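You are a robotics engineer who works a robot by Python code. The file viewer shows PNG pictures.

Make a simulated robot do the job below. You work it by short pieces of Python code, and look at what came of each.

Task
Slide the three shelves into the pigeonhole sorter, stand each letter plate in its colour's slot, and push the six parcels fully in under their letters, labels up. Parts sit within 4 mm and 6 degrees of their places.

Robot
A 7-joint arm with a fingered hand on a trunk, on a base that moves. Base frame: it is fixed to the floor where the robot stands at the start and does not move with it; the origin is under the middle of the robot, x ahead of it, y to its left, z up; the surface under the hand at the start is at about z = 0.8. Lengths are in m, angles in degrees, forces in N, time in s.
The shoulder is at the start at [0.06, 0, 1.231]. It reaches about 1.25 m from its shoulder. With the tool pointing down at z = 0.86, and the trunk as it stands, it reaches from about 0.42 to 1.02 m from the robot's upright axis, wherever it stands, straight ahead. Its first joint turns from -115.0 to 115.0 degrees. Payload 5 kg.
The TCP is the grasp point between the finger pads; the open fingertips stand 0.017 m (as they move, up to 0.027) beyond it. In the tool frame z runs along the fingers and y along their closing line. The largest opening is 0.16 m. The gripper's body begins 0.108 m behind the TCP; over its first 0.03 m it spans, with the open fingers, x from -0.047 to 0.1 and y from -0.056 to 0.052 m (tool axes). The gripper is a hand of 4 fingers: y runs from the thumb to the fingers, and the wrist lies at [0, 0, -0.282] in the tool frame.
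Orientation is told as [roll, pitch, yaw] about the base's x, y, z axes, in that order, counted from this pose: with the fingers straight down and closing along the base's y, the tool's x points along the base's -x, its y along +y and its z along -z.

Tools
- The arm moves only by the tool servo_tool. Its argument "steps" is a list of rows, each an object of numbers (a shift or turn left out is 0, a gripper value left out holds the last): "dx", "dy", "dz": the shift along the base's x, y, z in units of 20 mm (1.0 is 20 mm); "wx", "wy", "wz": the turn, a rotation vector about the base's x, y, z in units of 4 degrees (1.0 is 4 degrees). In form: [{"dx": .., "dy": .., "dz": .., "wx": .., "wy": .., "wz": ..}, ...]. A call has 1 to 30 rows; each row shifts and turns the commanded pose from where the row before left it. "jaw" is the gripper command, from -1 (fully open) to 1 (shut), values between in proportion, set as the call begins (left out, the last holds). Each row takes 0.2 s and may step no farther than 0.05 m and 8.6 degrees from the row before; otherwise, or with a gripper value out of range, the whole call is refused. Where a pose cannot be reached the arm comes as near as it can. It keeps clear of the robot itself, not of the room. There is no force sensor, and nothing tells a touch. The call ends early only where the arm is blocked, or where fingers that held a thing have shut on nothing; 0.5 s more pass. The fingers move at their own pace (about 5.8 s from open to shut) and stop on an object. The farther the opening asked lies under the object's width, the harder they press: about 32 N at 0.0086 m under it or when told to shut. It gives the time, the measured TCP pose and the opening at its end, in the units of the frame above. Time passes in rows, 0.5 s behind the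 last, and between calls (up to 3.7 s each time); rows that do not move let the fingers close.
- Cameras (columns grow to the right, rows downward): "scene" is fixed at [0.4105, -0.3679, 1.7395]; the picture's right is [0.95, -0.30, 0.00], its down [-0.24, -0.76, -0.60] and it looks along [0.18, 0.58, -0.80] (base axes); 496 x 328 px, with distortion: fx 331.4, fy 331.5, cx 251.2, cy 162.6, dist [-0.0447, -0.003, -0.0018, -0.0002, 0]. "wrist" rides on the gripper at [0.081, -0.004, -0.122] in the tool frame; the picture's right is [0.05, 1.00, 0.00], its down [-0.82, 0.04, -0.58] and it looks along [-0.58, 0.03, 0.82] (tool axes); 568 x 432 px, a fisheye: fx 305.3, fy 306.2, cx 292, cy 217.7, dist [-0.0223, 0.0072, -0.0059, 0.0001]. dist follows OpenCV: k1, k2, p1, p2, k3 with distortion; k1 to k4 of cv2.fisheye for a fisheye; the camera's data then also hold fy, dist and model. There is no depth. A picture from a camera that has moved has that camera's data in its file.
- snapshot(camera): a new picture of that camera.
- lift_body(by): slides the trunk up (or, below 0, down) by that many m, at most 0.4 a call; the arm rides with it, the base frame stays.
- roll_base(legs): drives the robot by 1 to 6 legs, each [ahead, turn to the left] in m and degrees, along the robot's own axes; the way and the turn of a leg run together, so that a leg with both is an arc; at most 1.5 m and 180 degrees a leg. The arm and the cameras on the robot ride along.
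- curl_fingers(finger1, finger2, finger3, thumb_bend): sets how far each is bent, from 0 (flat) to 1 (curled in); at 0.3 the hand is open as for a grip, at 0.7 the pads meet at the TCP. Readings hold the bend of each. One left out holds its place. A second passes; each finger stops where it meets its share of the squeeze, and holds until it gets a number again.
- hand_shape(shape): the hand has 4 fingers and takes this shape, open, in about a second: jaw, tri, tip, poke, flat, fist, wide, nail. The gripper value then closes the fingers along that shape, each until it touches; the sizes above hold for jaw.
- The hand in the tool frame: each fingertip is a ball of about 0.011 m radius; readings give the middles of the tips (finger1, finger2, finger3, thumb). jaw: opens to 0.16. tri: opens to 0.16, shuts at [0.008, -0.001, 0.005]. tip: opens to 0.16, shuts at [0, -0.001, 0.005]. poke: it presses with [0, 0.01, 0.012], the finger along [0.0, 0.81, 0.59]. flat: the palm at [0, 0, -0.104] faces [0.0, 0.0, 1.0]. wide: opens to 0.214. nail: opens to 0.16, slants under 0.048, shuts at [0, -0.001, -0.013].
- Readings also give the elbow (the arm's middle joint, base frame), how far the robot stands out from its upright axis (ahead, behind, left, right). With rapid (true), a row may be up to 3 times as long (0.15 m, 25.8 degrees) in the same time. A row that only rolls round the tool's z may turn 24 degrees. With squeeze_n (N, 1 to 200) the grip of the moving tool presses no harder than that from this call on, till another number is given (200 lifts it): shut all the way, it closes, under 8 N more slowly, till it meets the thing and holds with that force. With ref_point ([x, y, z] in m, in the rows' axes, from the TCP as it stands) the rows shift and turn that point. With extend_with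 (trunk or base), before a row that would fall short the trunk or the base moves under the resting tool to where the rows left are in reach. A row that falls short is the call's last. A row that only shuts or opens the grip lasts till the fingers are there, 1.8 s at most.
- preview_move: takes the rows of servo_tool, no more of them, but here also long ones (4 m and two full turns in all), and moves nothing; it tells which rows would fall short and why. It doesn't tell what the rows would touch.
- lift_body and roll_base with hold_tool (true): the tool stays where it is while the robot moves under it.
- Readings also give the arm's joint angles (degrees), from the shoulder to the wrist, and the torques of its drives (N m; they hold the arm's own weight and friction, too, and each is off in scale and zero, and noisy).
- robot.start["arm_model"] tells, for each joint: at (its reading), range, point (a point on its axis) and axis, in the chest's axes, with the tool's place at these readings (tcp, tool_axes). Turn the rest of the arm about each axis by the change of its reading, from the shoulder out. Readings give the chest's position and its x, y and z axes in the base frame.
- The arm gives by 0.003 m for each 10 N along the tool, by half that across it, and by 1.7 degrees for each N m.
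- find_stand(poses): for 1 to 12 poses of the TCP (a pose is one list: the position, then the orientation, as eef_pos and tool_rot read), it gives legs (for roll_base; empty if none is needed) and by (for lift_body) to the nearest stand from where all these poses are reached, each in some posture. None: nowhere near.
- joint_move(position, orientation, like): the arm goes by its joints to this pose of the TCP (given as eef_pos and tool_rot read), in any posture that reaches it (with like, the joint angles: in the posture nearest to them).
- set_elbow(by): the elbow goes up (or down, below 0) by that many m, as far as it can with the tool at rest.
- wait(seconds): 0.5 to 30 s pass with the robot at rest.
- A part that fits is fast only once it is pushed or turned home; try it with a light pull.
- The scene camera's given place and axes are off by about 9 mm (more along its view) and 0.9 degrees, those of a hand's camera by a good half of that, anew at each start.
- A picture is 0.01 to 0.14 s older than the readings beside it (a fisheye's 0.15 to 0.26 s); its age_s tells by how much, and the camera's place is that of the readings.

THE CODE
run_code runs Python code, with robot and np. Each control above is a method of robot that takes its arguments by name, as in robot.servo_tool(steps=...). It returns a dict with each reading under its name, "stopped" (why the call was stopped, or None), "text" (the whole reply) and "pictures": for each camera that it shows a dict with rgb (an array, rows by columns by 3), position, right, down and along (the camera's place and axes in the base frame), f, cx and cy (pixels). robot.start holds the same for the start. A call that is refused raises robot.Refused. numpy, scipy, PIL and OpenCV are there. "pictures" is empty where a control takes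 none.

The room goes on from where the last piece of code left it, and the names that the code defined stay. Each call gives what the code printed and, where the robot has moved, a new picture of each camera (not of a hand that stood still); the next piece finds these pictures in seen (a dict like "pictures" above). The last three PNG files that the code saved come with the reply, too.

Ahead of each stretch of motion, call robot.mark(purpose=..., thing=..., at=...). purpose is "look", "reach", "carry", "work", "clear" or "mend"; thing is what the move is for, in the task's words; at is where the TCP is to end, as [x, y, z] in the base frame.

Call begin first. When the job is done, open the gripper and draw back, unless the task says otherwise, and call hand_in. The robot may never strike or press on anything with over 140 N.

Request:
begin()

```text
The code runs in /workdir/runs/start0.
time_s: 0.0
eef_pos: [0.4586, 0.4445, 1.2268]
tool_rot: [0.0, 0.0, -0.1]
grip_width: 0.1601
shape: jaw
bend: [0.3, 0.3, 0.3, 0.3]
fingertips: [[0.03, 0.0907, 0.0066], [0.0003, 0.0904, 0.0067], [-0.0297, 0.0898, 0.0066], [0.0002, -0.0919, 0.0046]]
joint angles: [-32.9, 16.3, 18.4, 104.2, -5.9, 60.4, -36.5]
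joint torques: [2.4, -27.26, 2.87, -15.78, 0.11, 0.22, 0.15]
elbow: [0.2025, 0.1072, 1.698]
trunk travel left (down, up): [-0.586, 0.404]
robot x, y, heading: [-0.0008, 0.001, -0.2]
stands out: [0.522, 0.31, 0.548, 0.35]
chest position: [0.0006, -0.0, 1.2314]
chest axes: [[1.0, 0.0, 0.0], [0.0, 1.0, -0.0002], [0.0, 0.0002, 1.0]]
at 0 s; pictures: scene, wrist
```

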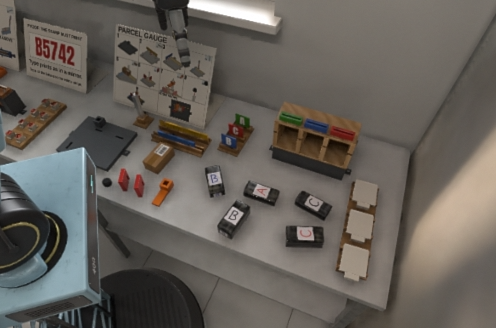

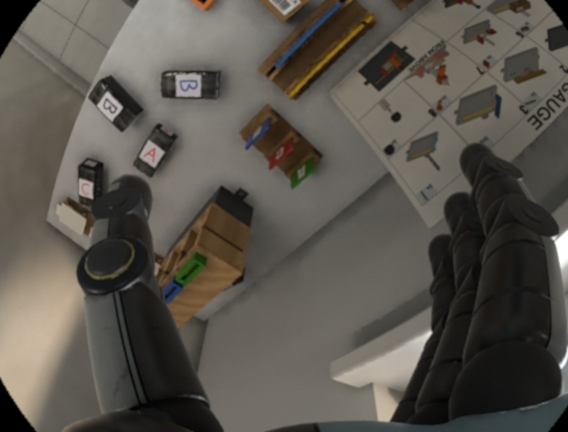

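```python
from PIL import Image
import cv2
print(robot.start.keys())
print(robot.start['text'])
for k,p in robot.start['pictures'].items():
    print(k,{a:(b if a!='rgb' else b.shape) for a,b in p.items()})
print(robot.start['arm_model'])
def up(p,name,box=None,s=3):
    im=p['rgb'] if isinstance(p,dict) else p
    if box: im=im[box[1]:box[3],box[0]:box[2]]
    Image.fromarray(cv2.resize(im,None,fx=s,fy=s,interpolation=cv2.INTER_CUBIC)).save(name)
S0=robot.start['pictures']['scene'];W0=robot.start['pictures']['wrist']
up(S0,'a.png',s=3); up(S0,'b.png',(190,85,400,300),6); up(W0,'c.png',s=2.5)
```

```text
dict_keys(['stopped', 'text', 'time_s', 'eef_pos', 'tool_rot', 'grip_width', 'shape', 'bend', 'fingertips', 'joint angles', 'joint torques', 'elbow', 'trunk travel left (down, up)', 'robot x, y, heading', 'stands out', 'chest position', 'chest axes', 'pictures', 'arm_model'])
time_s: 0.0
eef_pos: [0.4586, 0.4445, 1.2268]
tool_rot: [0.0, 0.0, -0.1]
grip_width: 0.1601
shape: jaw
bend: [0.3, 0.3, 0.3, 0.3]
fingertips: [[0.03, 0.0907, 0.0066], [0.0003, 0.0904, 0.0067], [-0.0297, 0.0898, 0.0066], [0.0002, -0.0919, 0.0046]]
joint angles: [-32.9, 16.3, 18.4, 104.2, -5.9, 60.4, -36.5]
joint torques: [2.4, -27.26, 2.87, -15.78, 0.11, 0.22, 0.15]
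elbow: [0.2025, 0.1072, 1.698]
trunk travel left (down, up): [-0.586, 0.404]
robot x, y, heading: [-0.0008, 0.001, -0.2]
stands out: [0.522, 0.31, 0.548, 0.35]
chest position: [0.0006, -0.0, 1.2314]
chest axes: [[1.0, 0.0, 0.0], [0.0, 1.0, -0.0002], [0.0, 0.0002, 1.0]]
scene {'position': array([ 0.4105, -0.3679,  1.7395]), 'right': array([ 0.9532, -0.3022,  0.    ]), 'down': array([-0.2407, -0.7591, -0.6049]), 'along': array([ 0.1828,  0.5766, -0.7963]), 'f': 331.4, 'cx': 251.2, 'cy': 162.6, 'fy': 331.5, 'dist': array([-0.0447, -0.003 , -0.0018, -0.0002,  0.    ]), 'model': 'radial', 'age_s': 0.028, 'rgb': (328, 496, 3)}
wrist {'position': array([0.3756, 0.4409, 1.3498]), 'right': array([-5.220e-02,  9.987e-01,  8.000e-04]), 'down': array([0.8161, 0.0421, 0.5765]), 'along': array([ 0.5756,  0.0308, -0.8171]), 'f': 305.3, 'cx': 292.0, 'cy': 217.7, 'fy': 306.2, 'dist': array([-0.0223,  0.0072, -0.0059,  0.0001]), 'model': 'fisheye', 'age_s': 0.23, 'rgb': (432, 568, 3)}
{'at': [-32.92, 16.28, 18.41, 104.24, -5.86, 60.4, -36.46], 'range': [[-112.0, 112.0], [-18.0, 155.0], [-147.0, 147.0], [2.0, 147.0], [-164.0, 164.0], [-115.0, 115.0], [-172.0, 172.0]], 'point': [[0.0599, -0.0003, -0.0999], [0.0599, -0.0003, 0.0001], [0.0952, 0.0225, 0.1438], [0.203, 0.1085, 0.4678], [0.2954, 0.2261, 0.4324], [0.4573, 0.4452, 0.2776], [0.4573, 0.4452, 0.2076]], 'axis': [[0.0, 0.0002, -1.0], [-0.5435, 0.8394, 0.0002], [0.2353, 0.1522, 0.9599], [-0.7702, 0.6317, 0.0886], [0.5168, 0.6994, -0.4938], [-0.8043, 0.5942, -0.0001], [0.0002, 0.0001, -1.0]], 'slides': [False, False, False, False, False, False, False], 'tcp': [0.4573, 0.4453, -0.0041], 'tool_axes': [[-1.0, -0.0001, -0.0002], [-0.0001, 1.0, 0.0001], [0.0002, 0.0001, -1.0]]}
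at 0 s; pictures: a.png, b.png, c.png
```

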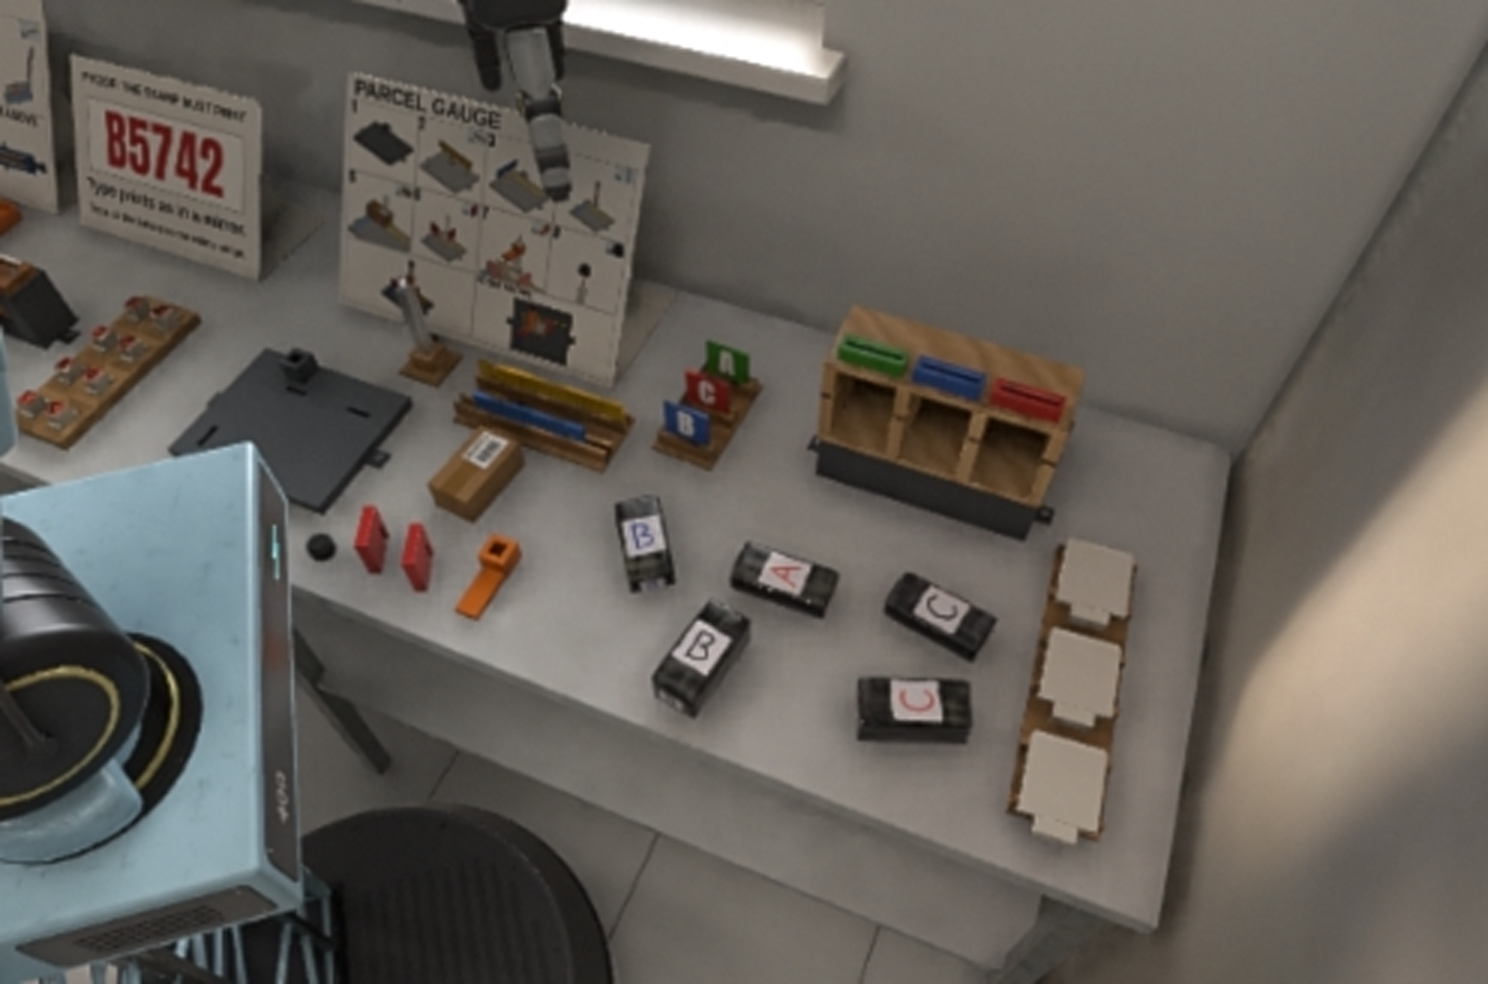

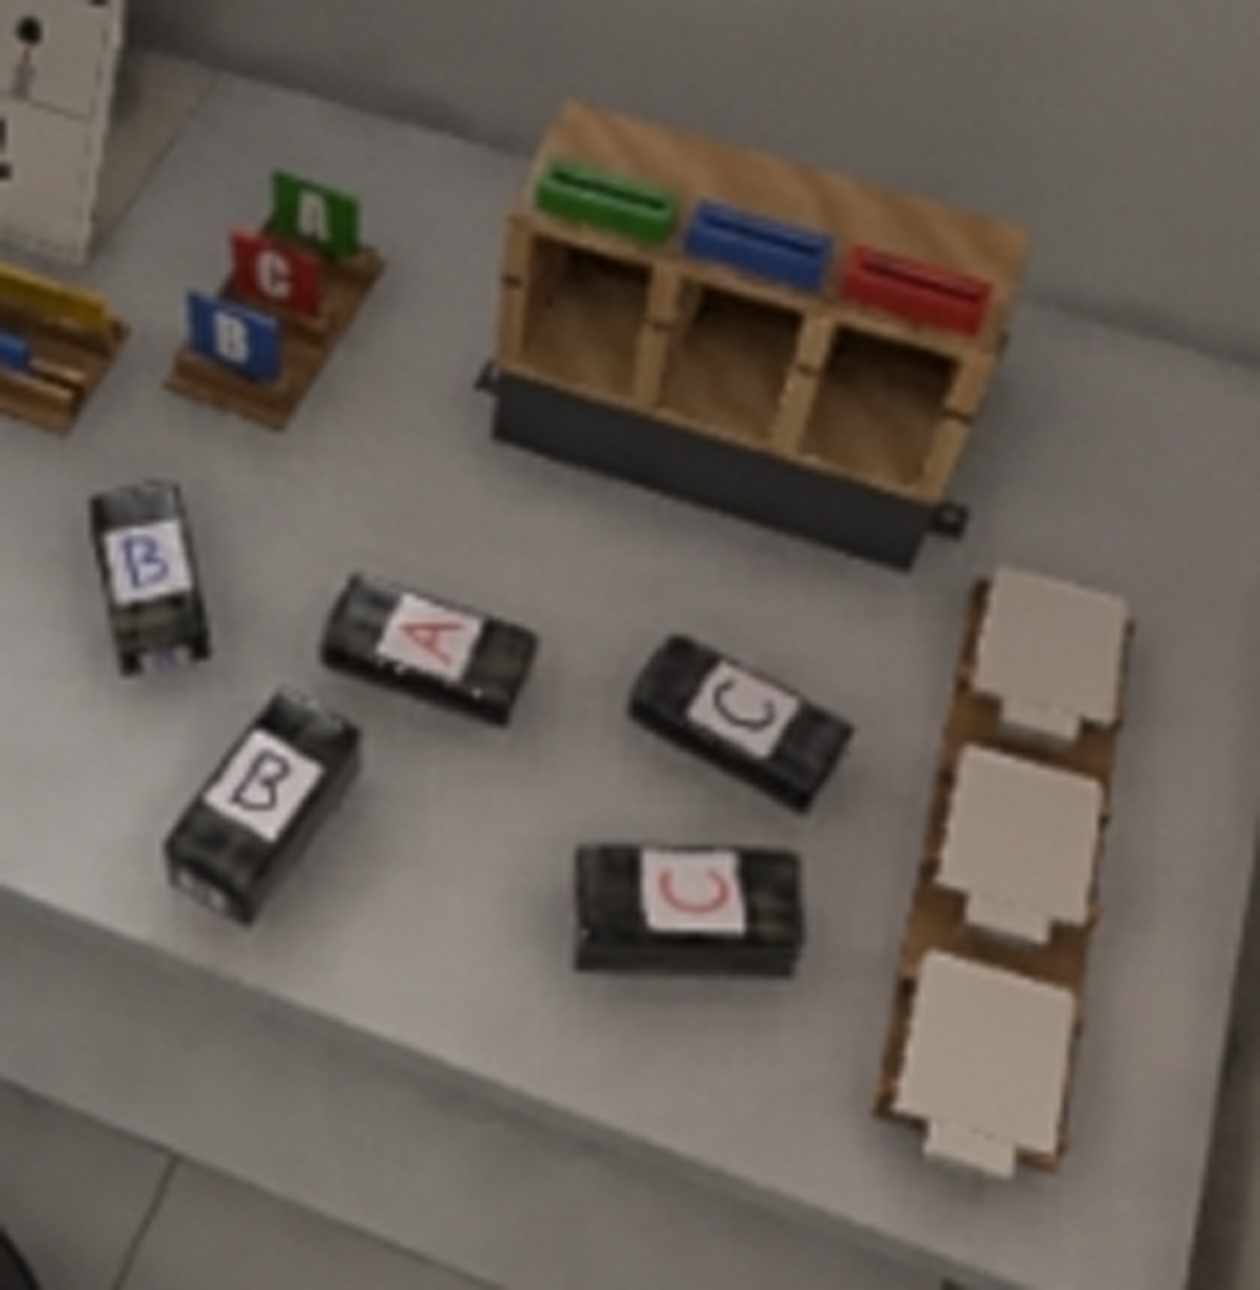

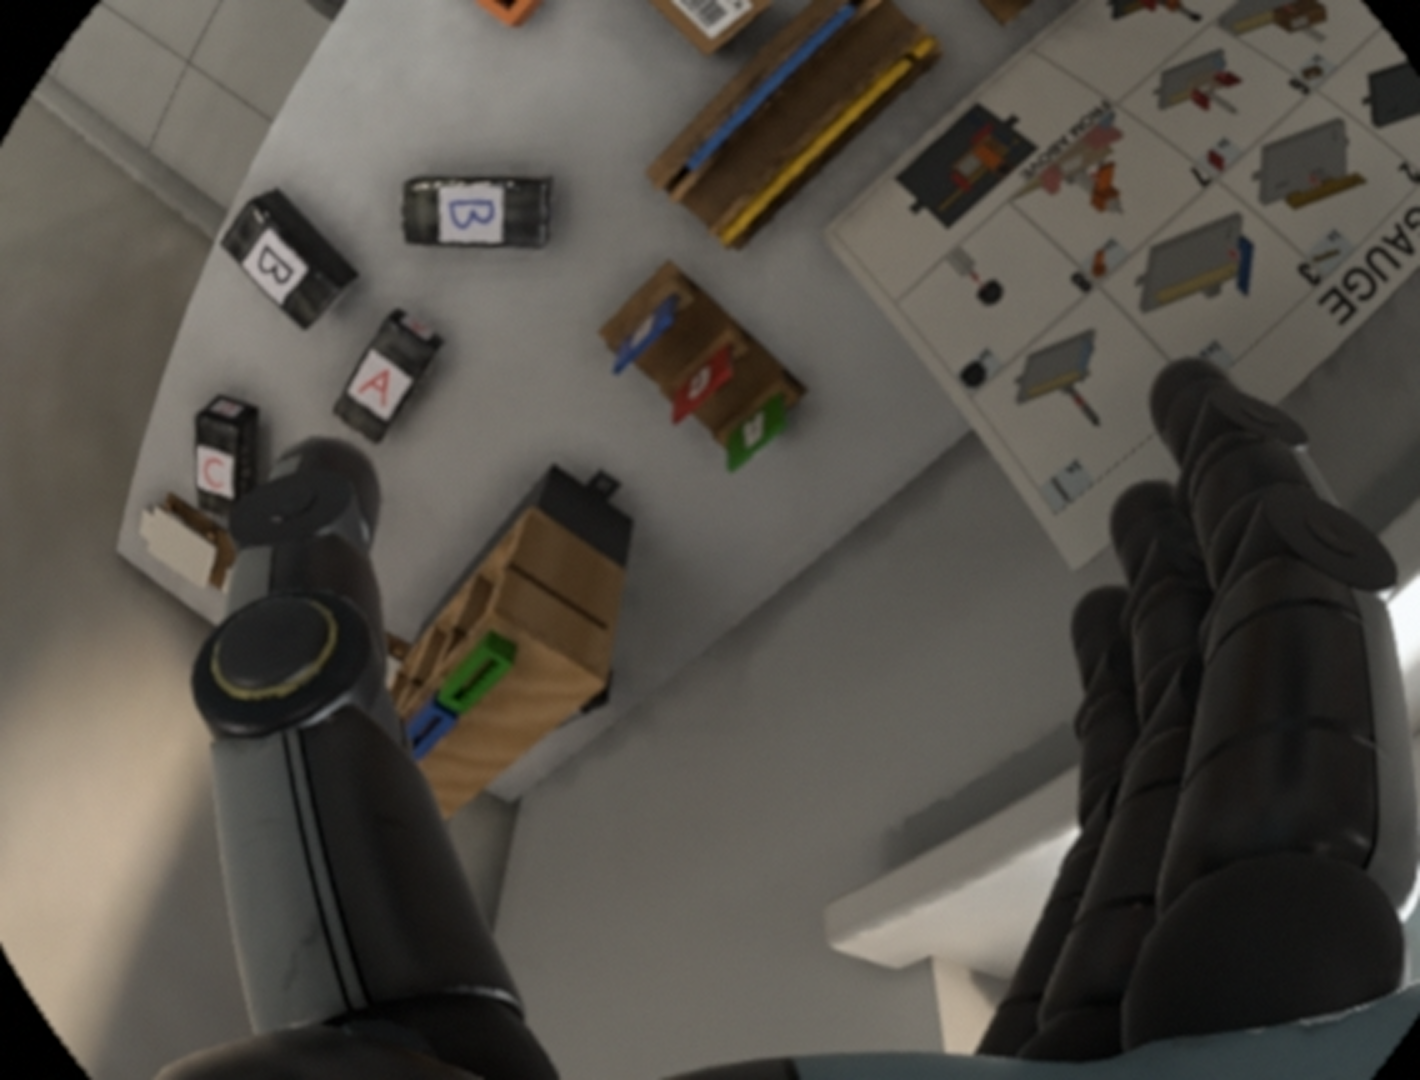

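```python
from scipy.spatial.transform import Rotation as Rot
from scipy.optimize import least_squares
np.set_printoptions(precision=4,suppress=True,linewidth=150)
def Kmat(p): return np.array([[p['f'],0,p['cx']],[0,p['fy'],p['cy']],[0,0,1.]])
def Rc(p):
    R=np.array([p['right'],p['down'],p['along']],float).T
    u,_,v=np.linalg.svd(R); return u@v
def ray(p,uv):
    uv=np.array(uv,float).reshape(-1,1,2)
    if p['model']=='fisheye':
        x=(uv[:,0,0]-p['cx'])/p['f'];y=(uv[:,0,1]-p['cy'])/p['fy'];td=np.hypot(x,y);t=td.copy();k=p['dist']
        for _ in range(20): t=td/(1+k[0]*t**2+k[1]*t**4+k[2]*t**6+k[3]*t**8)
        s=np.sin(t)/np.maximum(td,1e-9); d=np.c_[x*s,y*s,np.cos(t)]
    else:
        n=cv2.undistortPoints(uv,Kmat(p),np.array(p['dist']))[:,0]; d=np.c_[n,np.ones(len(n))]
    d=d@Rc(p).T; d/=np.linalg.norm(d,axis=1)[:,None]
    return d if len(d)>1 else d[0]
def proj(p,X):
    X=np.atleast_2d(np.array(X,float)); c=(X-p['position'])@Rc(p)
    if p['model']=='fisheye':
        r=np.hypot(c[:,0],c[:,1]);t=np.arctan2(r,c[:,2]);k=p['dist'];td=t*(1+k[0]*t**2+k[1]*t**4+k[2]*t**6+k[3]*t**8)
        s=td/np.maximum(r,1e-12); uv=np.c_[p['f']*c[:,0]*s+p['cx'],p['fy']*c[:,1]*s+p['cy']]
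    else:
        uv=cv2.projectPoints(c,np.zeros(3),np.zeros(3),Kmat(p),np.array(p['dist']))[0][:,0]
    return uv
def onz(p,uv,z):
    d=np.atleast_2d(ray(p,uv)); t=(z-p['position'][2])/d[:,2]; X=p['position']+d*t[:,None]
    return X if len(X)>1 else X[0]
def tri(obs):
    A=np.zeros((3,3));b=np.zeros(3)
    for p,uv in obs:
        d=ray(p,uv);M=np.eye(3)-np.outer(d,d);A+=M;b+=M@p['position']
    X=np.linalg.solve(A,b)
    return X,[np.round(proj(p,X)[0]-uv,1) for p,uv in obs]
def px(u,v,box=(0,0),s=1): return np.array([(u+.5)/s-.5+box[0],(v+.5)/s-.5+box[1]])
sb=lambda u,v:px(u,v,(190,85),6); wc=lambda u,v:px(u,v,(0,0),2.5); sa=lambda u,v:px(u,v,(0,0),3)
pairs={'plinth FL bottom':(sb(493,438),wc(555,465)),'rack FL':(sb(167,385),wc(670,262)),'rack FR':(sb(280,425),wc(600,330)),
'B blue':(sb(147,560),wc(470,213)),'A':(sb(432,637),wc(378,388)),'B blk':(sb(263,785),wc(274,266)),'C red':(sb(693,890),wc(215,473)),
'table FR':(sa(1157,928),wc(118,550)),'table BR':(sa(1230,455),wc(515,800)),'sorter top FL':(sb(508,212),wc(497,615)),'sorter top BL':(sb(568,100),wc(608,680)),
'green top R':(sb(358,200),wc(730,470)),'blue top R':(sb(277,320),wc(615,373))}
for k,(a,b) in pairs.items(): print(k,*tri([(S0,a),(W0,b)]))
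for k,uv in {'plinth FR':sb(910,570),'plinth FL':sb(493,438),'shelf rack FL':sb(875,1112),'FR':sb(1057,1168),'BL':sb(975,580),'BR':sb(1135,622),'table front':sa(300,590),'tFR':sa(1157,928),'tBR':sa(1230,455),'tB':sa(680,290)}.items(): print(k,onz(S0,uv,0.8))
print(onz(W0,wc(600,700),0.82))
up(W0,'c.png',(140,160,300,340),7)
```

```text
plinth FL bottom [0.6979 0.3102 0.7969] [array([-1.4,  1.2]), array([0.6, 3.1])]
rack FL [0.5198 0.4053 0.8039] [array([-1.6,  0.9]), array([0.4, 3.6])]
rack FR [0.5758 0.3535 0.804 ] [array([-1.9,  1.2]), array([0.6, 4.1])]
B blue [0.4755 0.2649 0.8311] [array([-1.8,  0.8]), array([0.3, 3.5])]
A [0.6122 0.1717 0.8261] [array([-1.4,  0.9]), array([0.5, 2.6])]
B blk [0.4986 0.1036 0.845 ] [array([-1.6,  0.7]), array([0.4, 2.6])]
C red [ 0.6844 -0.0145  0.8404] [array([-1.4,  1. ]), array([0.4, 2.1])]
table FR [ 0.8229 -0.2712  0.7862] [array([-1.2,  1. ]), array([0.3, 1.4])]
table BR [1.2183 0.1978 0.7718] [array([-0.7,  1. ]), array([0.4, 1.2])]
sorter top FL [0.6971 0.3084 0.9912] [array([-1.1,  1.3]), array([0.8, 3.1])]
sorter top BL [0.7569 0.3789 0.9881] [array([-1.4,  2. ]), array([1.3, 4.4])]
green top R [0.6584 0.4572 0.867 ] [array([-1.6,  1.5]), array([0.9, 4.4])]
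blue top R [0.5827 0.3746 0.873 ] [array([-1.9,  1.4]), array([0.7, 4.7])]
plinth FR [0.8992 0.1487 0.8   ]
plinth FL [0.7036 0.3116 0.8   ]
shelf rack FL [ 0.7399 -0.1308  0.8   ]
FR [ 0.8103 -0.1824  0.8   ]
BL [0.9316 0.131  0.8   ]
BR [1.0048 0.0775 0.8   ]
table front [0.1015 0.3299 0.8   ]
tFR [ 0.8215 -0.2715  0.8   ]
tBR [1.1998 0.1846 0.8   ]
tB [0.6322 0.6772 0.8   ]
[0.9485 0.3376 0.82  ]
at 0 s; pictures: c.png
```

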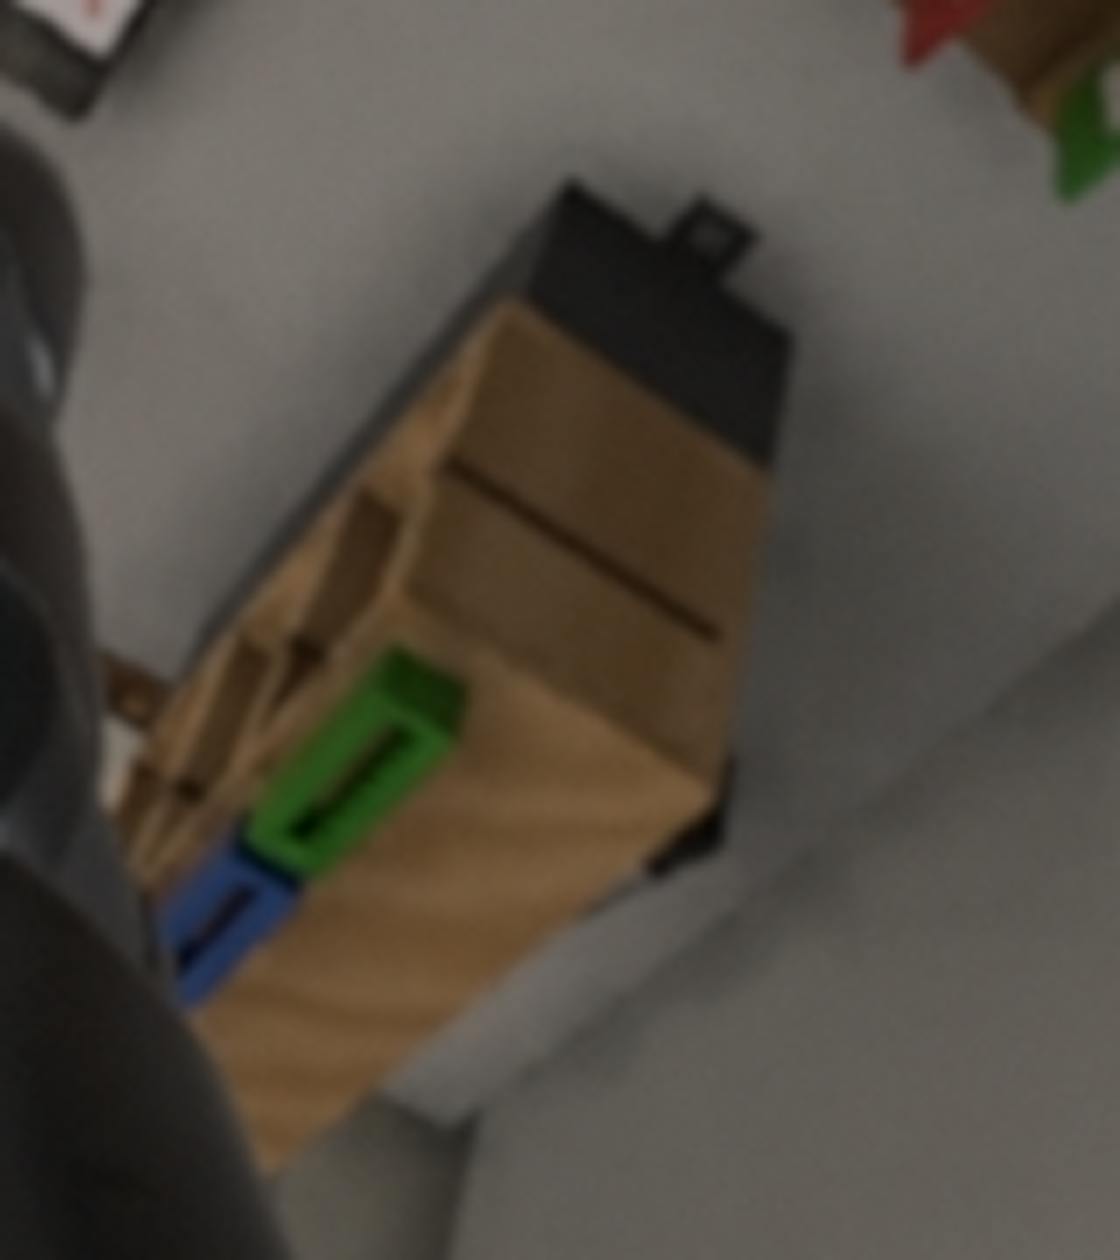

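```python
PSI=50.2
def setT(psi):
    global PSI,TM
    PSI=psi;c,s=np.cos(np.radians(psi)),np.sin(np.radians(psi))
    TM=np.array([[s,c,0],[-c,s,0],[0,0,1.]])   # columns u,v,z in base
setT(PSI)
toT=lambda X:np.array(X)@TM
toB=lambda X:np.array(X)@TM.T
R0=np.diag([-1.,1,-1])
def rpy2R(r): return Rot.from_euler('xyz',r,degrees=True).as_matrix()@R0
def R2rpy(R): return Rot.from_matrix(R@R0.T).as_euler('xyz',degrees=True)
def ori(tilt=0,yaw=0,roll=0):
    # fingers lean toward +v by tilt; yaw relative to the table
    return (Rot.from_euler('z',PSI+yaw,degrees=True)*Rot.from_euler('x',roll,degrees=True)*Rot.from_euler('y',-tilt,degrees=True)).as_matrix()@R0
print(toT(ori(30)[:,2]),toT(ori(30)[:,1]))
print('baseboard',toT(onz(W0,wc(60,85),0)),toT(onz(W0,wc(215,215),0)))
print('wall corner',*[toT(onz(S0,sa(1488,40),z)) for z in (1.2,1.3,1.35,1.4)])
X,e=tri([(S0,sa(828,103)),(W0,wc(826,910))]);print('sill',toT(X),e)
X,e=tri([(S0,sa(650,145)),(W0,wc(1076,568))]);print('card top R',toT(X),e)
for k,(a,b) in pairs.items(): print(k,toT(tri([(S0,a),(W0,b)])[0]))
last=robot.start
CMD=[np.array(last['eef_pos'],float),rpy2R(last['tool_rot'])]
def mkrows(wps,start=None,v=0.03,w=6.0,ease=True):
    # wps: list of (pos_base,R); flowing path with eased ends
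    p0,r0=start if start else CMD
    P=[p0]+[np.array(a,float) for a,_ in wps];Rs=[r0]+[b for _,b in wps]
    L=[max(np.linalg.norm(P[i+1]-P[i])/v,np.degrees(Rot.from_matrix(Rs[i+1]@Rs[i].T).magnitude())/w,1e-6) for i in range(len(wps))]
    S=np.r_[0,np.cumsum(L)];tot=S[-1]
    n=int(np.ceil(tot))
    wt=np.ones(max(n,1))
    if ease and n>=3: wt=np.r_[.45,np.ones(n-1),.55]
    ss=np.cumsum(wt)/wt.sum()*tot
    rows=[];pp,rp=p0,r0
    for s in ss:
        i=min(np.searchsorted(S,s,side='left')-1,len(L)-1);i=max(i,0);f=min((s-S[i])/L[i],1)
        p=P[i]+f*(P[i+1]-P[i]);r=Rot.from_rotvec(f*Rot.from_matrix(Rs[i+1]@Rs[i].T).as_rotvec()).as_matrix()@Rs[i]
        d=(p-pp)/0.02;a=np.degrees(Rot.from_matrix(r@rp.T).as_rotvec())/4
        rows.append(dict(zip(['dx','dy','dz','wx','wy','wz'],map(float,np.r_[d,a]))));pp,rp=p,r
    return rows
def state(r=None):
    r=r or last
    R=rpy2R(r['tool_rot'])
    print('t',r['time_s'],'stop',r['stopped'],'T',toT(r['eef_pos']),'err',toT(np.array(r['eef_pos'])-CMD[0])*1000,'rerr',toT(np.degrees(Rot.from_matrix(R@CMD[1].T).as_rotvec())).round(2),'w',r['grip_width'],'bend',r['bend'])
    print('  tips',r['fingertips'],'q',r['joint angles'],'tau',r['joint torques'])
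LOG=[];PICS=[]
def keep(r):
    global last
    last=r;LOG.append({k:v for k,v in r.items() if k!='pictures'})
    return r
def go(wps,v=0.03,w=6.0,hold=0,quiet=False,**kw):
    wps=[(toB(a),b) for a,b in wps]
    rows=(mkrows(wps,v=v,w=w) if wps else [])+[{'dx':0.0}]*hold
    for i in range(0,len(rows),30):
        r=keep(robot.servo_tool(steps=rows[i:i+30],**kw))
        if r['stopped']:
            CMD[0]=np.array(r['eef_pos'],float);CMD[1]=rpy2R(r['tool_rot']);print('STOPPED',r['text']);return r
    if wps: CMD[0],CMD[1]=wps[-1]
    if not quiet: state(r)
    return r
def prev(wps,**kw):
    print(robot.preview_move(steps=mkrows([(toB(a),b) for a,b in wps],v=0.08,w=20,ease=False))['text'])
def mark(purpose,thing,atT): robot.mark(purpose=purpose,thing=thing,at=[float(x) for x in toB(atT)])
prev([([0.33,0.52,1.10],ori(20)),([0.55,0.5,1.03],ori(30)),([0.69,0.45,0.95],ori(10)),([0.69,0.36,0.84],ori(35)),([0.69,0.6,0.84],ori(35)),([0.38,0.68,0.93],ori(45))])
```

```text
[ 0.     0.5   -0.866] [-1.  0.  0.]
baseboard [ 0.8008 -0.7113 -0.    ] [ 0.8155 -0.0994  0.    ]
wall corner [0.9076 1.2332 1.2   ] [0.8415 1.001  1.3   ] [0.8084 0.8848 1.35  ] [0.7754 0.7687 1.4   ]
sill [0.2612 0.8919 1.1498] [array([-0.4,  1.7]), array([1.5, 3.1])]
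card top R [0.0499 0.8731 1.0554] [array([-1.1,  2. ]), array([1.9, 5.5])]
plinth FL bottom [0.3376 0.6851 0.7969]
rack FL [0.1399 0.6442 0.8039]
rack FR [0.2161 0.6402 0.804 ]
B blue [0.1957 0.5079 0.8311]
A [0.3605 0.5238 0.8261]
B blk [0.3168 0.3988 0.845 ]
C red [0.5351 0.427  0.8404]
table FR [0.8059 0.3184 0.7862]
table BR [0.8093 0.9318 0.7718]
sorter top FL [0.3382 0.6832 0.9912]
sorter top BL [0.339  0.7756 0.9881]
green top R [0.2132 0.7727 0.867 ]
blue top R [0.2079 0.6608 0.873 ]
every row is in reach
fingertips at the last pose, as now bent (base frame): [[0.647, 0.325, 0.904], [0.66, 0.342, 0.925], [0.674, 0.358, 0.946], [0.799, 0.224, 0.928]]
at 0 s; pictures: scene, wrist
```

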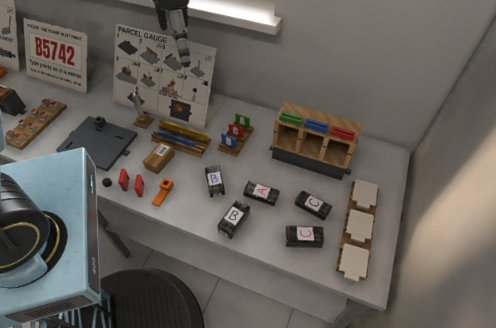

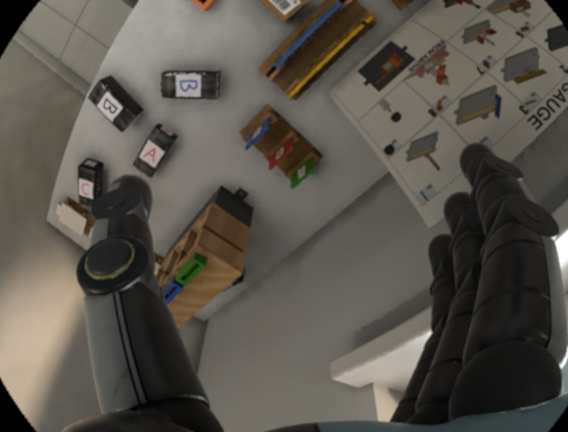

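```python
def snap(name=None,s=2.5,cam='wrist'):
    r=robot.snapshot(camera=cam);p=dict(r['pictures'][cam])
    p['eef']=np.array(r.get('eef_pos',last['eef_pos']),float);p['rot']=rpy2R(r.get('tool_rot',last['tool_rot']));p['cam']=cam;p['cmd']=(CMD[0].copy(),CMD[1].copy())
    p['tips']=r.get('fingertips',last['fingertips']);p['q']=r.get('joint angles',last['joint angles'])
    PICS.append(p);print('pic',len(PICS)-1,cam)
    if name: up(p,name,s=s)
    return p
p=dict(W0);p['eef']=np.array(robot.start['eef_pos']);p['rot']=rpy2R(robot.start['tool_rot']);p['cam']='wrist';p['cmd']=(CMD[0].copy(),CMD[1].copy());p['tips']=robot.start['fingertips'];p['q']=robot.start['joint angles'];PICS.append(p)
mark('reach','first shelf',[0.69,0.40,0.84])
r=go([([0.33,0.58,1.08],ori(10))],v=0.035,w=7)
print(r['text'])
p=snap('a.png')
```

```text
t 2.5 stop None T [0.3283 0.5819 1.0796] err [-1.6953  1.8829 -0.4   ] rerr [0.1 0.  0.2] w 0.1601 bend [0.3, 0.3, 0.3, 0.3]
  tips [[0.0295, 0.0895, 0.006], [0.0, 0.0903, 0.006], [-0.0301, 0.0899, 0.0058], [0.0002, -0.0919, 0.0046]] q [-0.6, 24.4, 24.0, 116.0, -9.1, 32.9, -111.3] tau [2.31, -29.68, 4.16, -11.82, 0.22, -0.02, 0.11]
time_s: 2.5
eef_pos: [0.6247, 0.2369, 1.0796]
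tool_rot: [0.0, -10.1, 50.4]
grip_width: 0.1601
shape: jaw
bend: [0.3, 0.3, 0.3, 0.3]
fingertips: [[0.0295, 0.0895, 0.006], [0.0, 0.0903, 0.006], [-0.0301, 0.0899, 0.0058], [0.0002, -0.0919, 0.0046]]
joint angles: [-0.6, 24.4, 24.0, 116.0, -9.1, 32.9, -111.3]
joint torques: [2.31, -29.68, 4.16, -11.82, 0.22, -0.02, 0.11]
elbow: [0.3017, 0.0195, 1.6675]
joints allow a turn about the tool's z of: [350.0, -110.0]
trunk travel left (down, up): [-0.586, 0.404]
robot x, y, heading: [-0.0008, 0.001, -0.2]
stands out: [0.717, 0.31, 0.35, 0.35]
chest position: [0.0005, -0.0, 1.2314]
chest axes: [[1.0, 0.0001, 0.0], [-0.0001, 1.0, -0.0002], [0.0, 0.0002, 1.0]]
pic 1 wrist
at 2 s; pictures: scene, wrist, a.png
```

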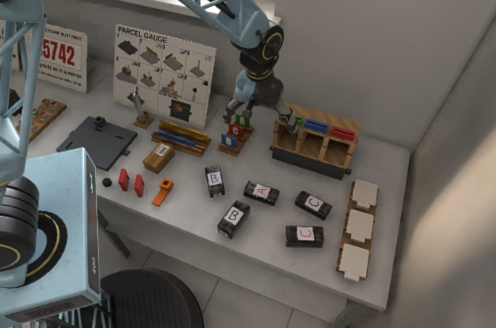

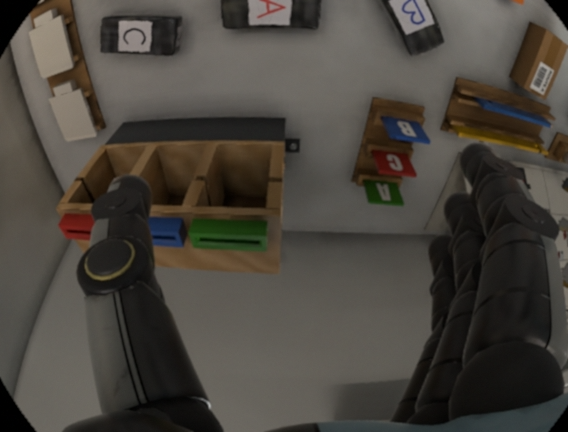

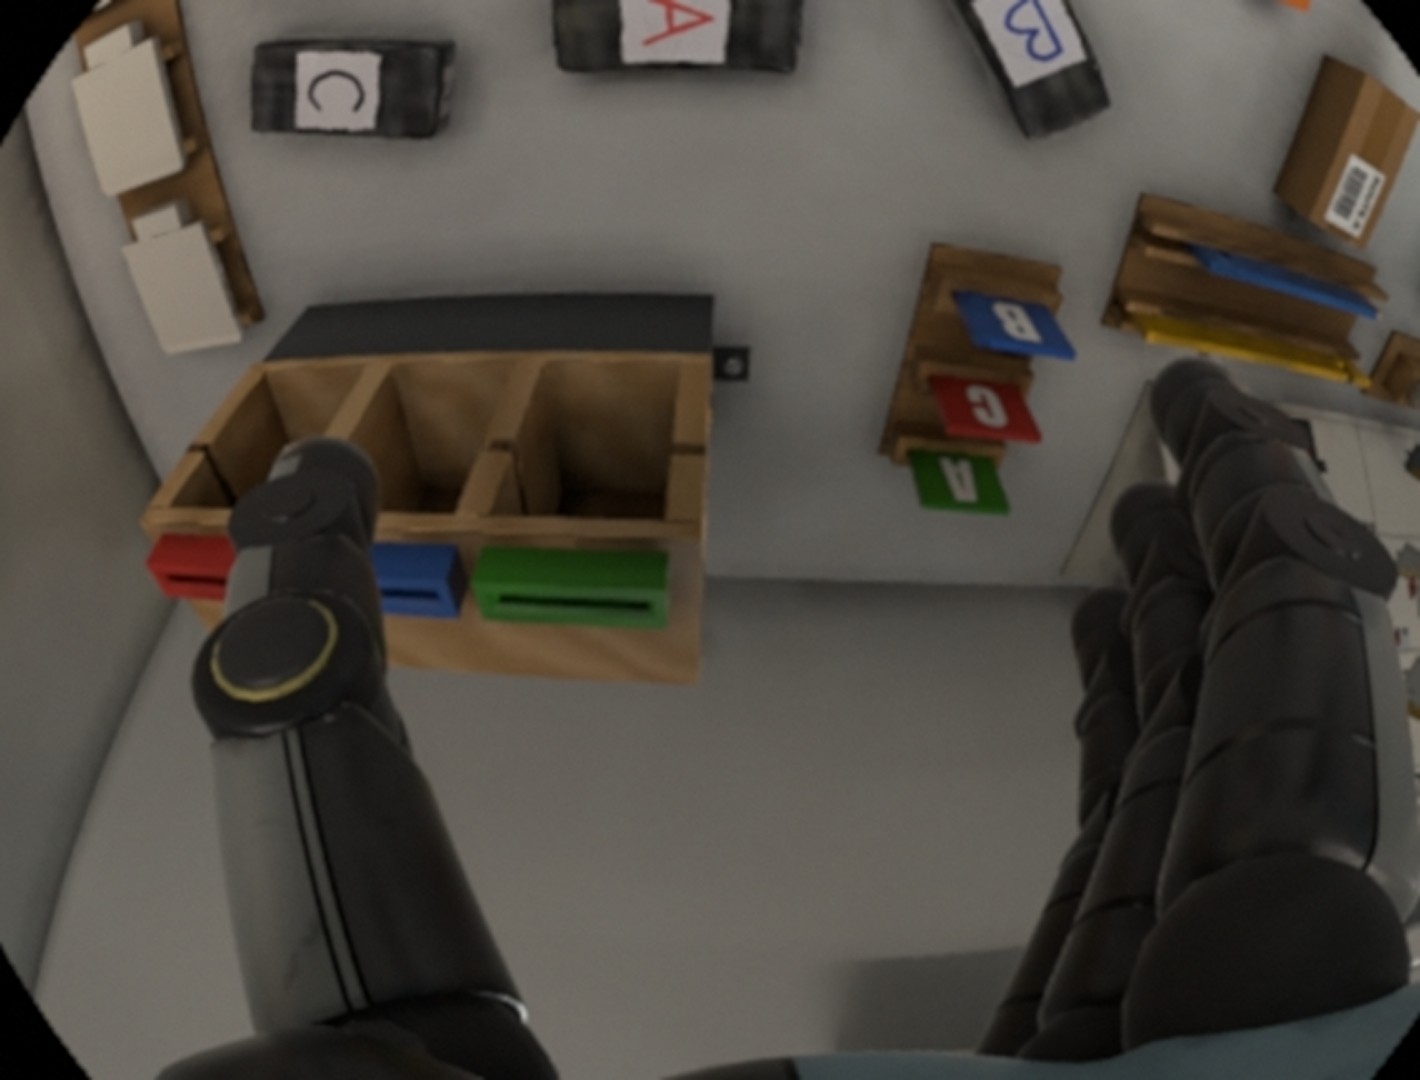

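```python
VIEW={}
def show(p,name,box=None,s=2.5,gain=1.0,lines=None,pts=None,gamma=1.0):
    # wrist pictures are shown turned by 180 degrees; box is in shown (turned) pixel units
    im=p['rgb'];H,W=im.shape[:2];flip=p['model']=='fisheye'
    if flip: im=im[::-1,::-1]
    box=box or (0,0,W,H);box=[int(round(b)) for b in box];box=[max(box[0],0),max(box[1],0),min(box[2],W),min(box[3],H)]
    im=np.ascontiguousarray(im[box[1]:box[3],box[0]:box[2]])
    im=cv2.resize(im.astype(np.float32),None,fx=s,fy=s,interpolation=cv2.INTER_CUBIC)
    im=np.clip(255*(np.clip(im,0,255)/255)**gamma*gain,0,255).astype(np.uint8)
    VIEW[name]=(box,s,flip,W,H)
    def fw(uv):
        uv=np.atleast_2d(uv).astype(float)
        if flip: uv=np.array([W-1,H-1])-uv
        return (uv-np.array(box[:2])+.5)*s-.5
    for L in (lines or []):
        cv2.polylines(im,[np.round(fw(L)*16).astype(np.int32)],False,(0,255,255),1,cv2.LINE_AA,4)
    for q in (pts if pts is not None else []):
        cv2.circle(im,tuple(int(a) for a in np.round(fw(q)[0]*16)),48,(255,0,255),1,cv2.LINE_AA,4)
    Image.fromarray(im).save(name)
def bk(view,u,v):
    box,s,flip,W,H=VIEW[view] if isinstance(view,str) else view
    uv=px(u,v,box,s)
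    return np.array([W-1,H-1])-uv if flip else uv
r=go([([0.47,0.57,0.96],ori(25))],v=0.035,w=7)
p=snap();show(p,'a.png',gain=1.3);print(p['eef'],r['eef_pos'],p['position'],p['right'],p['down'],p['along'])
```

```text
t 4.4 stop None T [0.4699 0.5724 0.9598] err [-0.1258  2.4072 -0.2   ] rerr [-0.1   0.18 -0.02] w 0.1601 bend [0.3, 0.3, 0.3, 0.3]
  tips [[0.0295, 0.0895, 0.006], [0.0, 0.0903, 0.006], [-0.0301, 0.0899, 0.0058], [0.0002, -0.0919, 0.0046]] q [20.8, 42.1, 32.0, 114.4, -10.5, 11.5, -129.1] tau [2.86, -35.35, 8.19, -9.09, 0.23, -0.29, 0.12]
pic 2 wrist
[0.7274 0.139  0.9598] [0.7274, 0.139, 0.9598] [0.6486 0.0409 1.0374] [-0.7976  0.6029 -0.0188] [0.2871 0.4068 0.8672] [ 0.5305  0.6864 -0.4976]
at 4 s; pictures: scene, wrist, a.png
```

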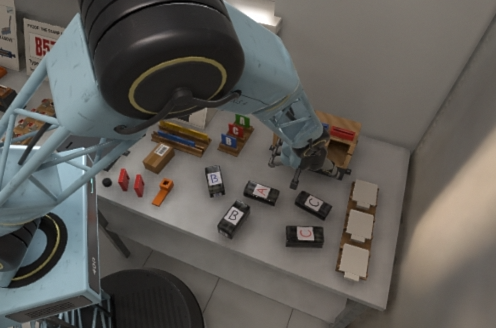

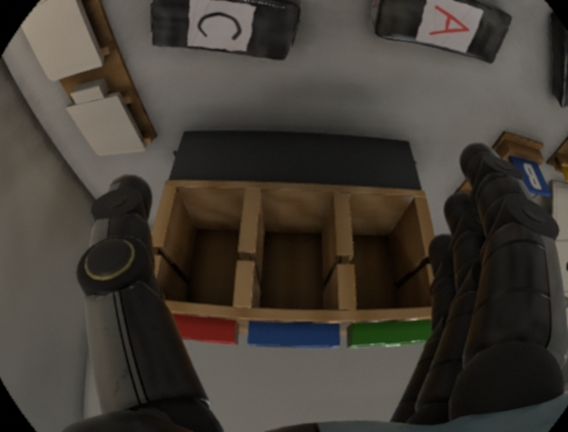

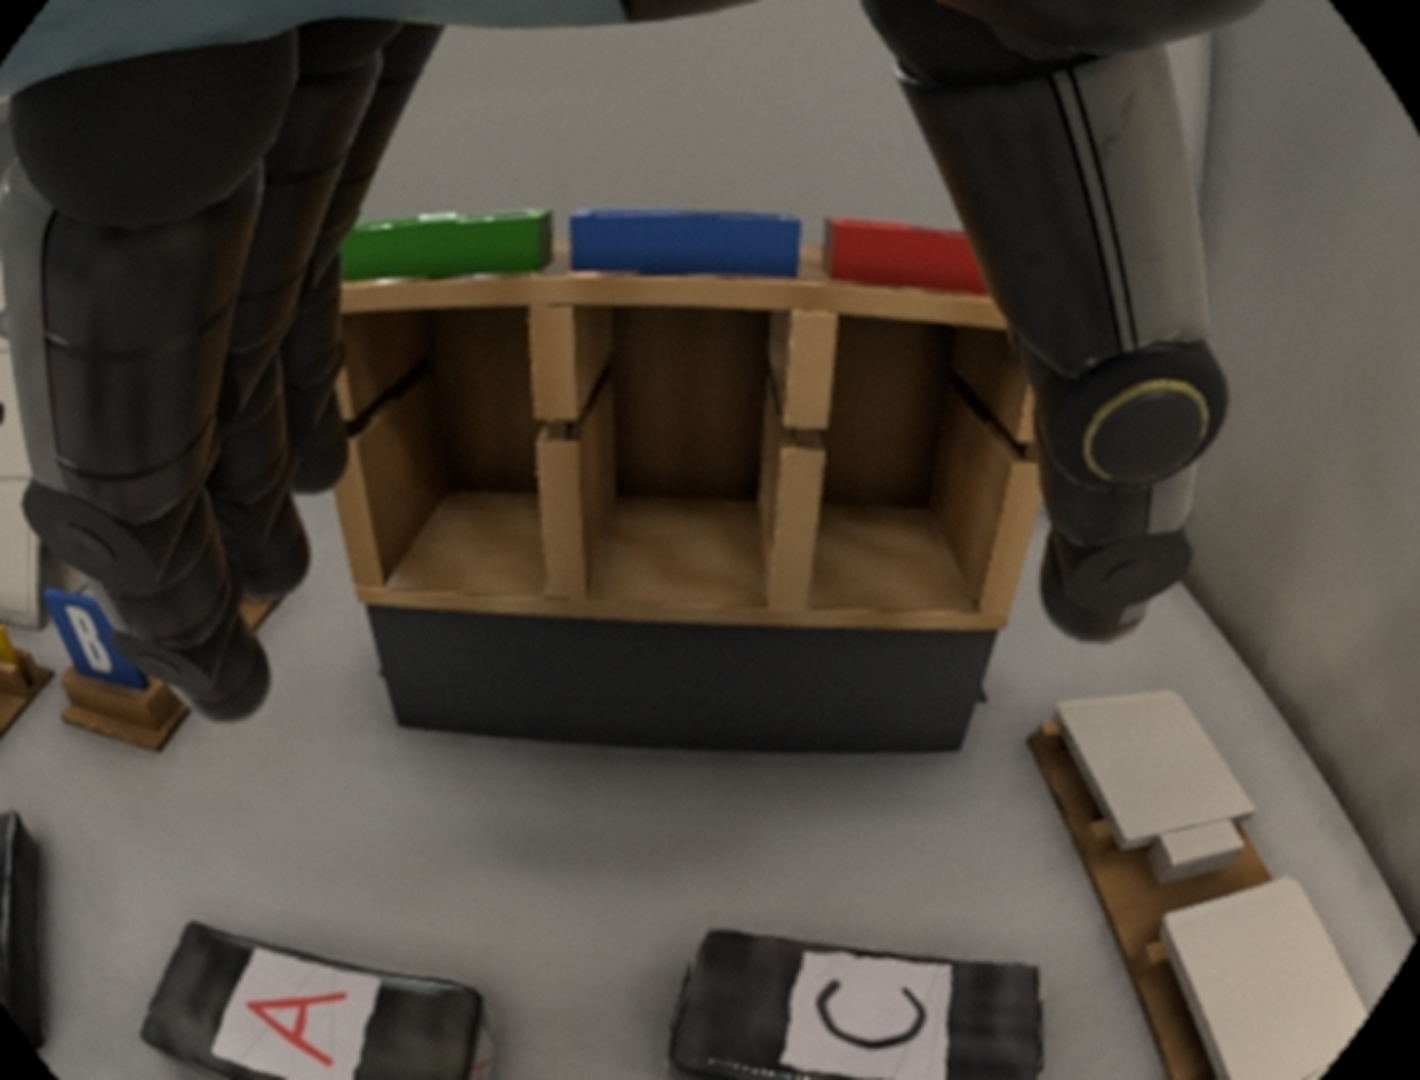

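```python
def snap(n=4,cam='wrist'):
    ims=[]
    for i in range(n):
        r=robot.snapshot(camera=cam);ims.append(r['pictures'][cam]['rgb'].astype(np.float32))
    p=dict(r['pictures'][cam]);p['rgb']=np.mean(ims,0);p['sd']=float(np.std(ims,0).mean())
    p['eef']=np.array(r.get('eef_pos',last['eef_pos']),float);p['rot']=rpy2R(r.get('tool_rot',last['tool_rot']));p['cam']=cam;p['cmd']=(CMD[0].copy(),CMD[1].copy())
    p['tips']=r.get('fingertips',last['fingertips']);p['q']=r.get('joint angles',last['joint angles'])
    PICS.append(p);print('pic',len(PICS)-1,cam,'t',r.get('time_s'),'sd',round(p['sd'],2))
    return p
p=snap()
show(p,'a.png',(125,70,425,260),5,gain=1.2,gamma=0.7);show(p,'b.png',(400,265,568,432),7,gain=1.3)
print(robot.snapshot(camera='wrist')['text'])
```

```text
pic 3 wrist t None sd 1.83
taken
at 4 s; pictures: a.png, b.png
```

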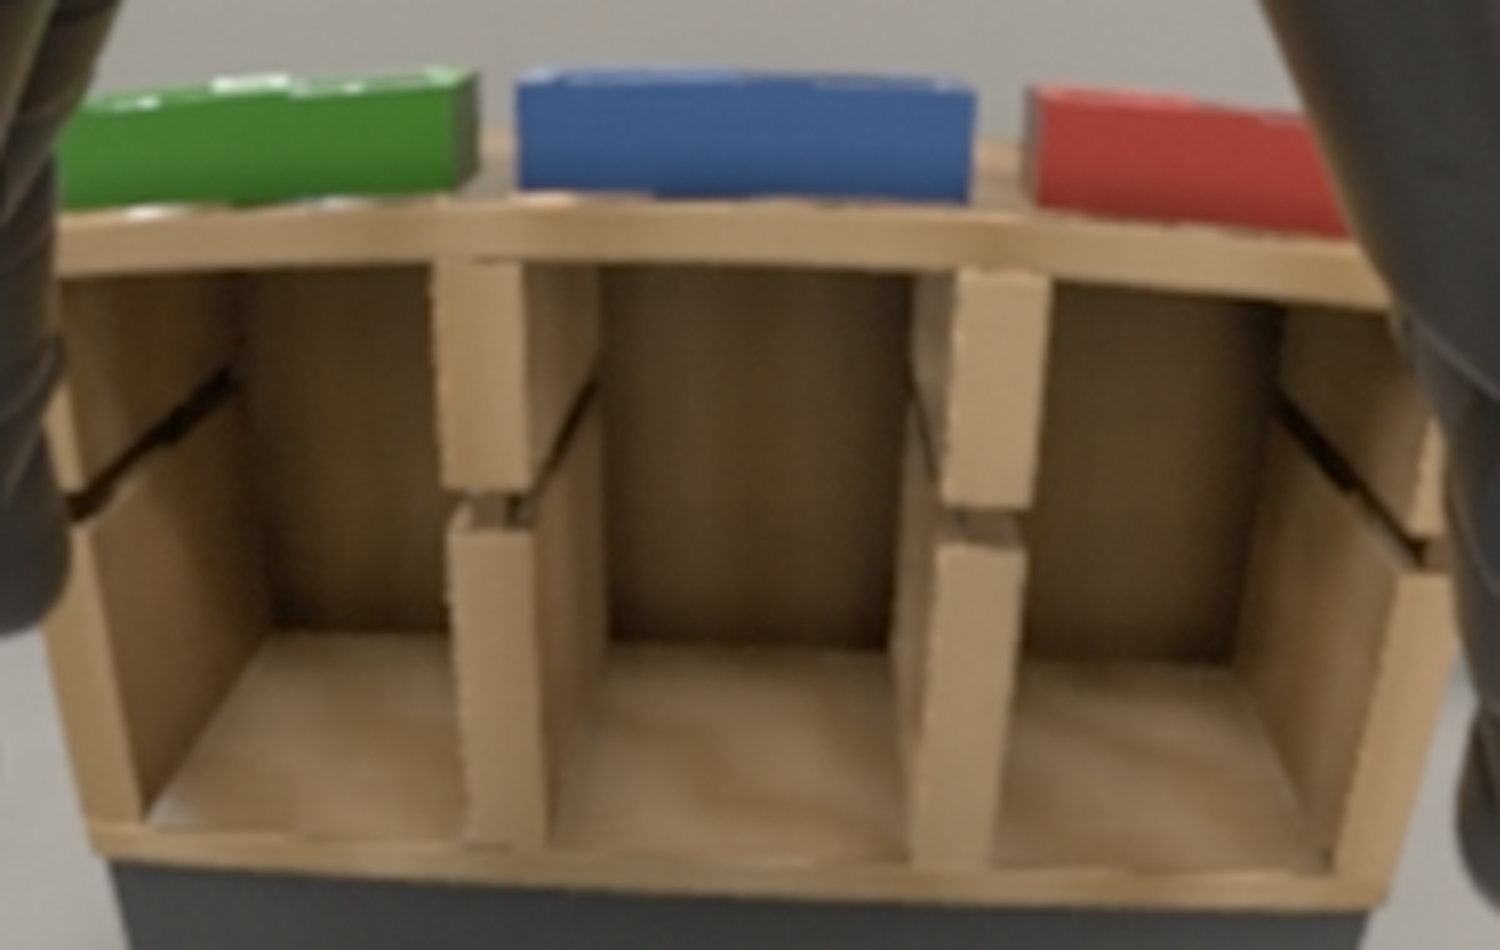

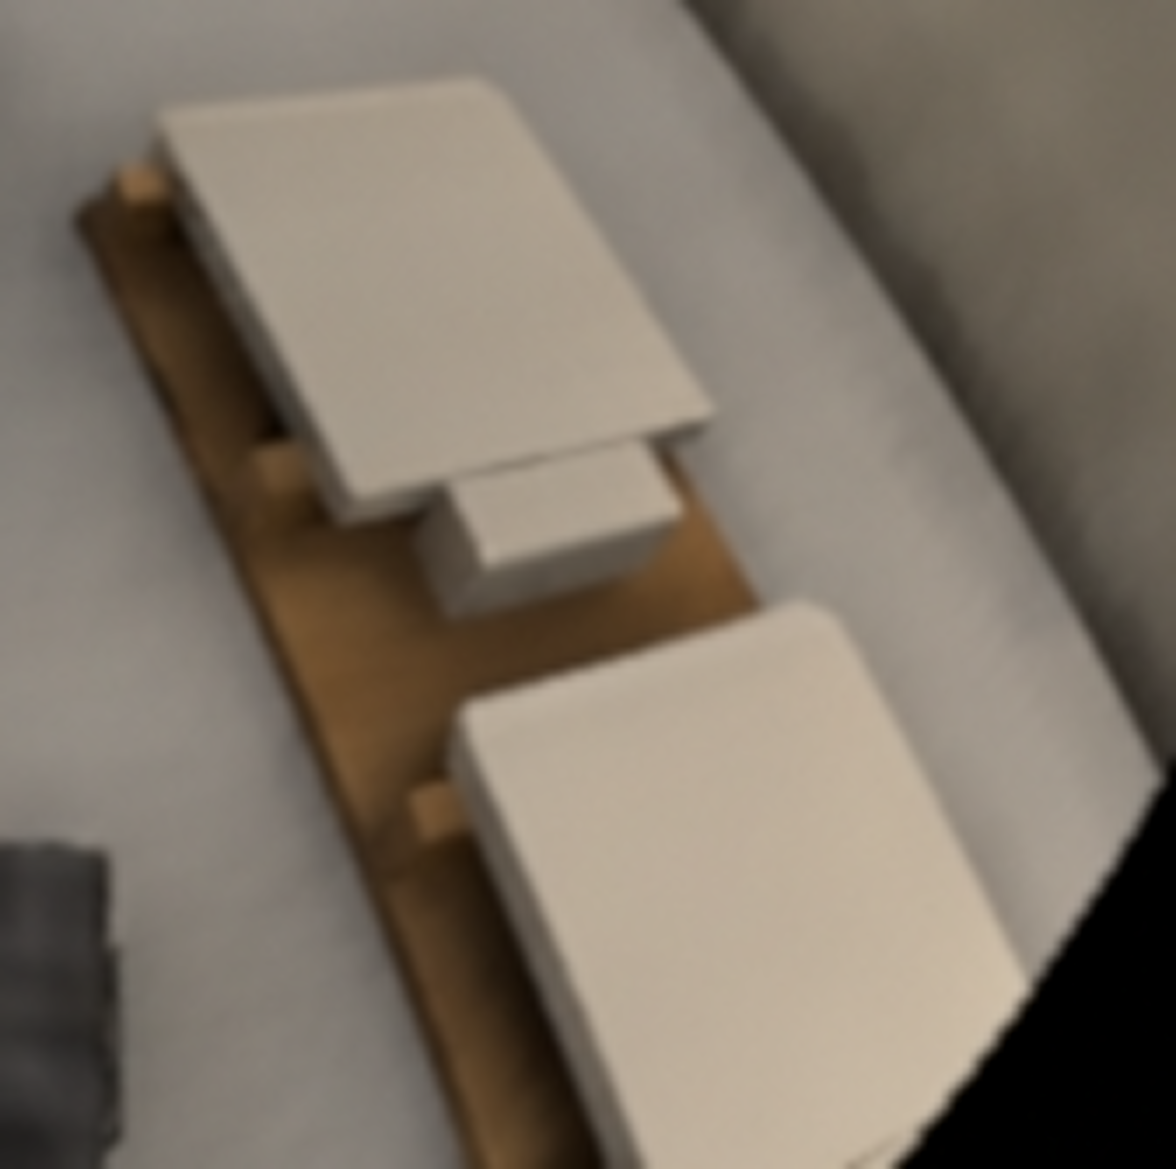

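```python
V3=VIEW['a.png'];V3b=VIEW['b.png'];VF=((0,0,568,432),2.5,True,568,432)
show(PICS[1],'a.png',(260,150,520,325),5.5,gain=1.2,gamma=0.7);V1=VIEW['a.png']
show(PICS[1],'b.png',(125,215,230,345),9,gain=1.2,gamma=0.7);V1b=VIEW['b.png']
show(PICS[1],'c.png',(445,280,555,432),8,gain=1.2,gamma=0.8);V1c=VIEW['c.png']
```

```text
at 4 s; pictures: a.png, b.png, c.png
```

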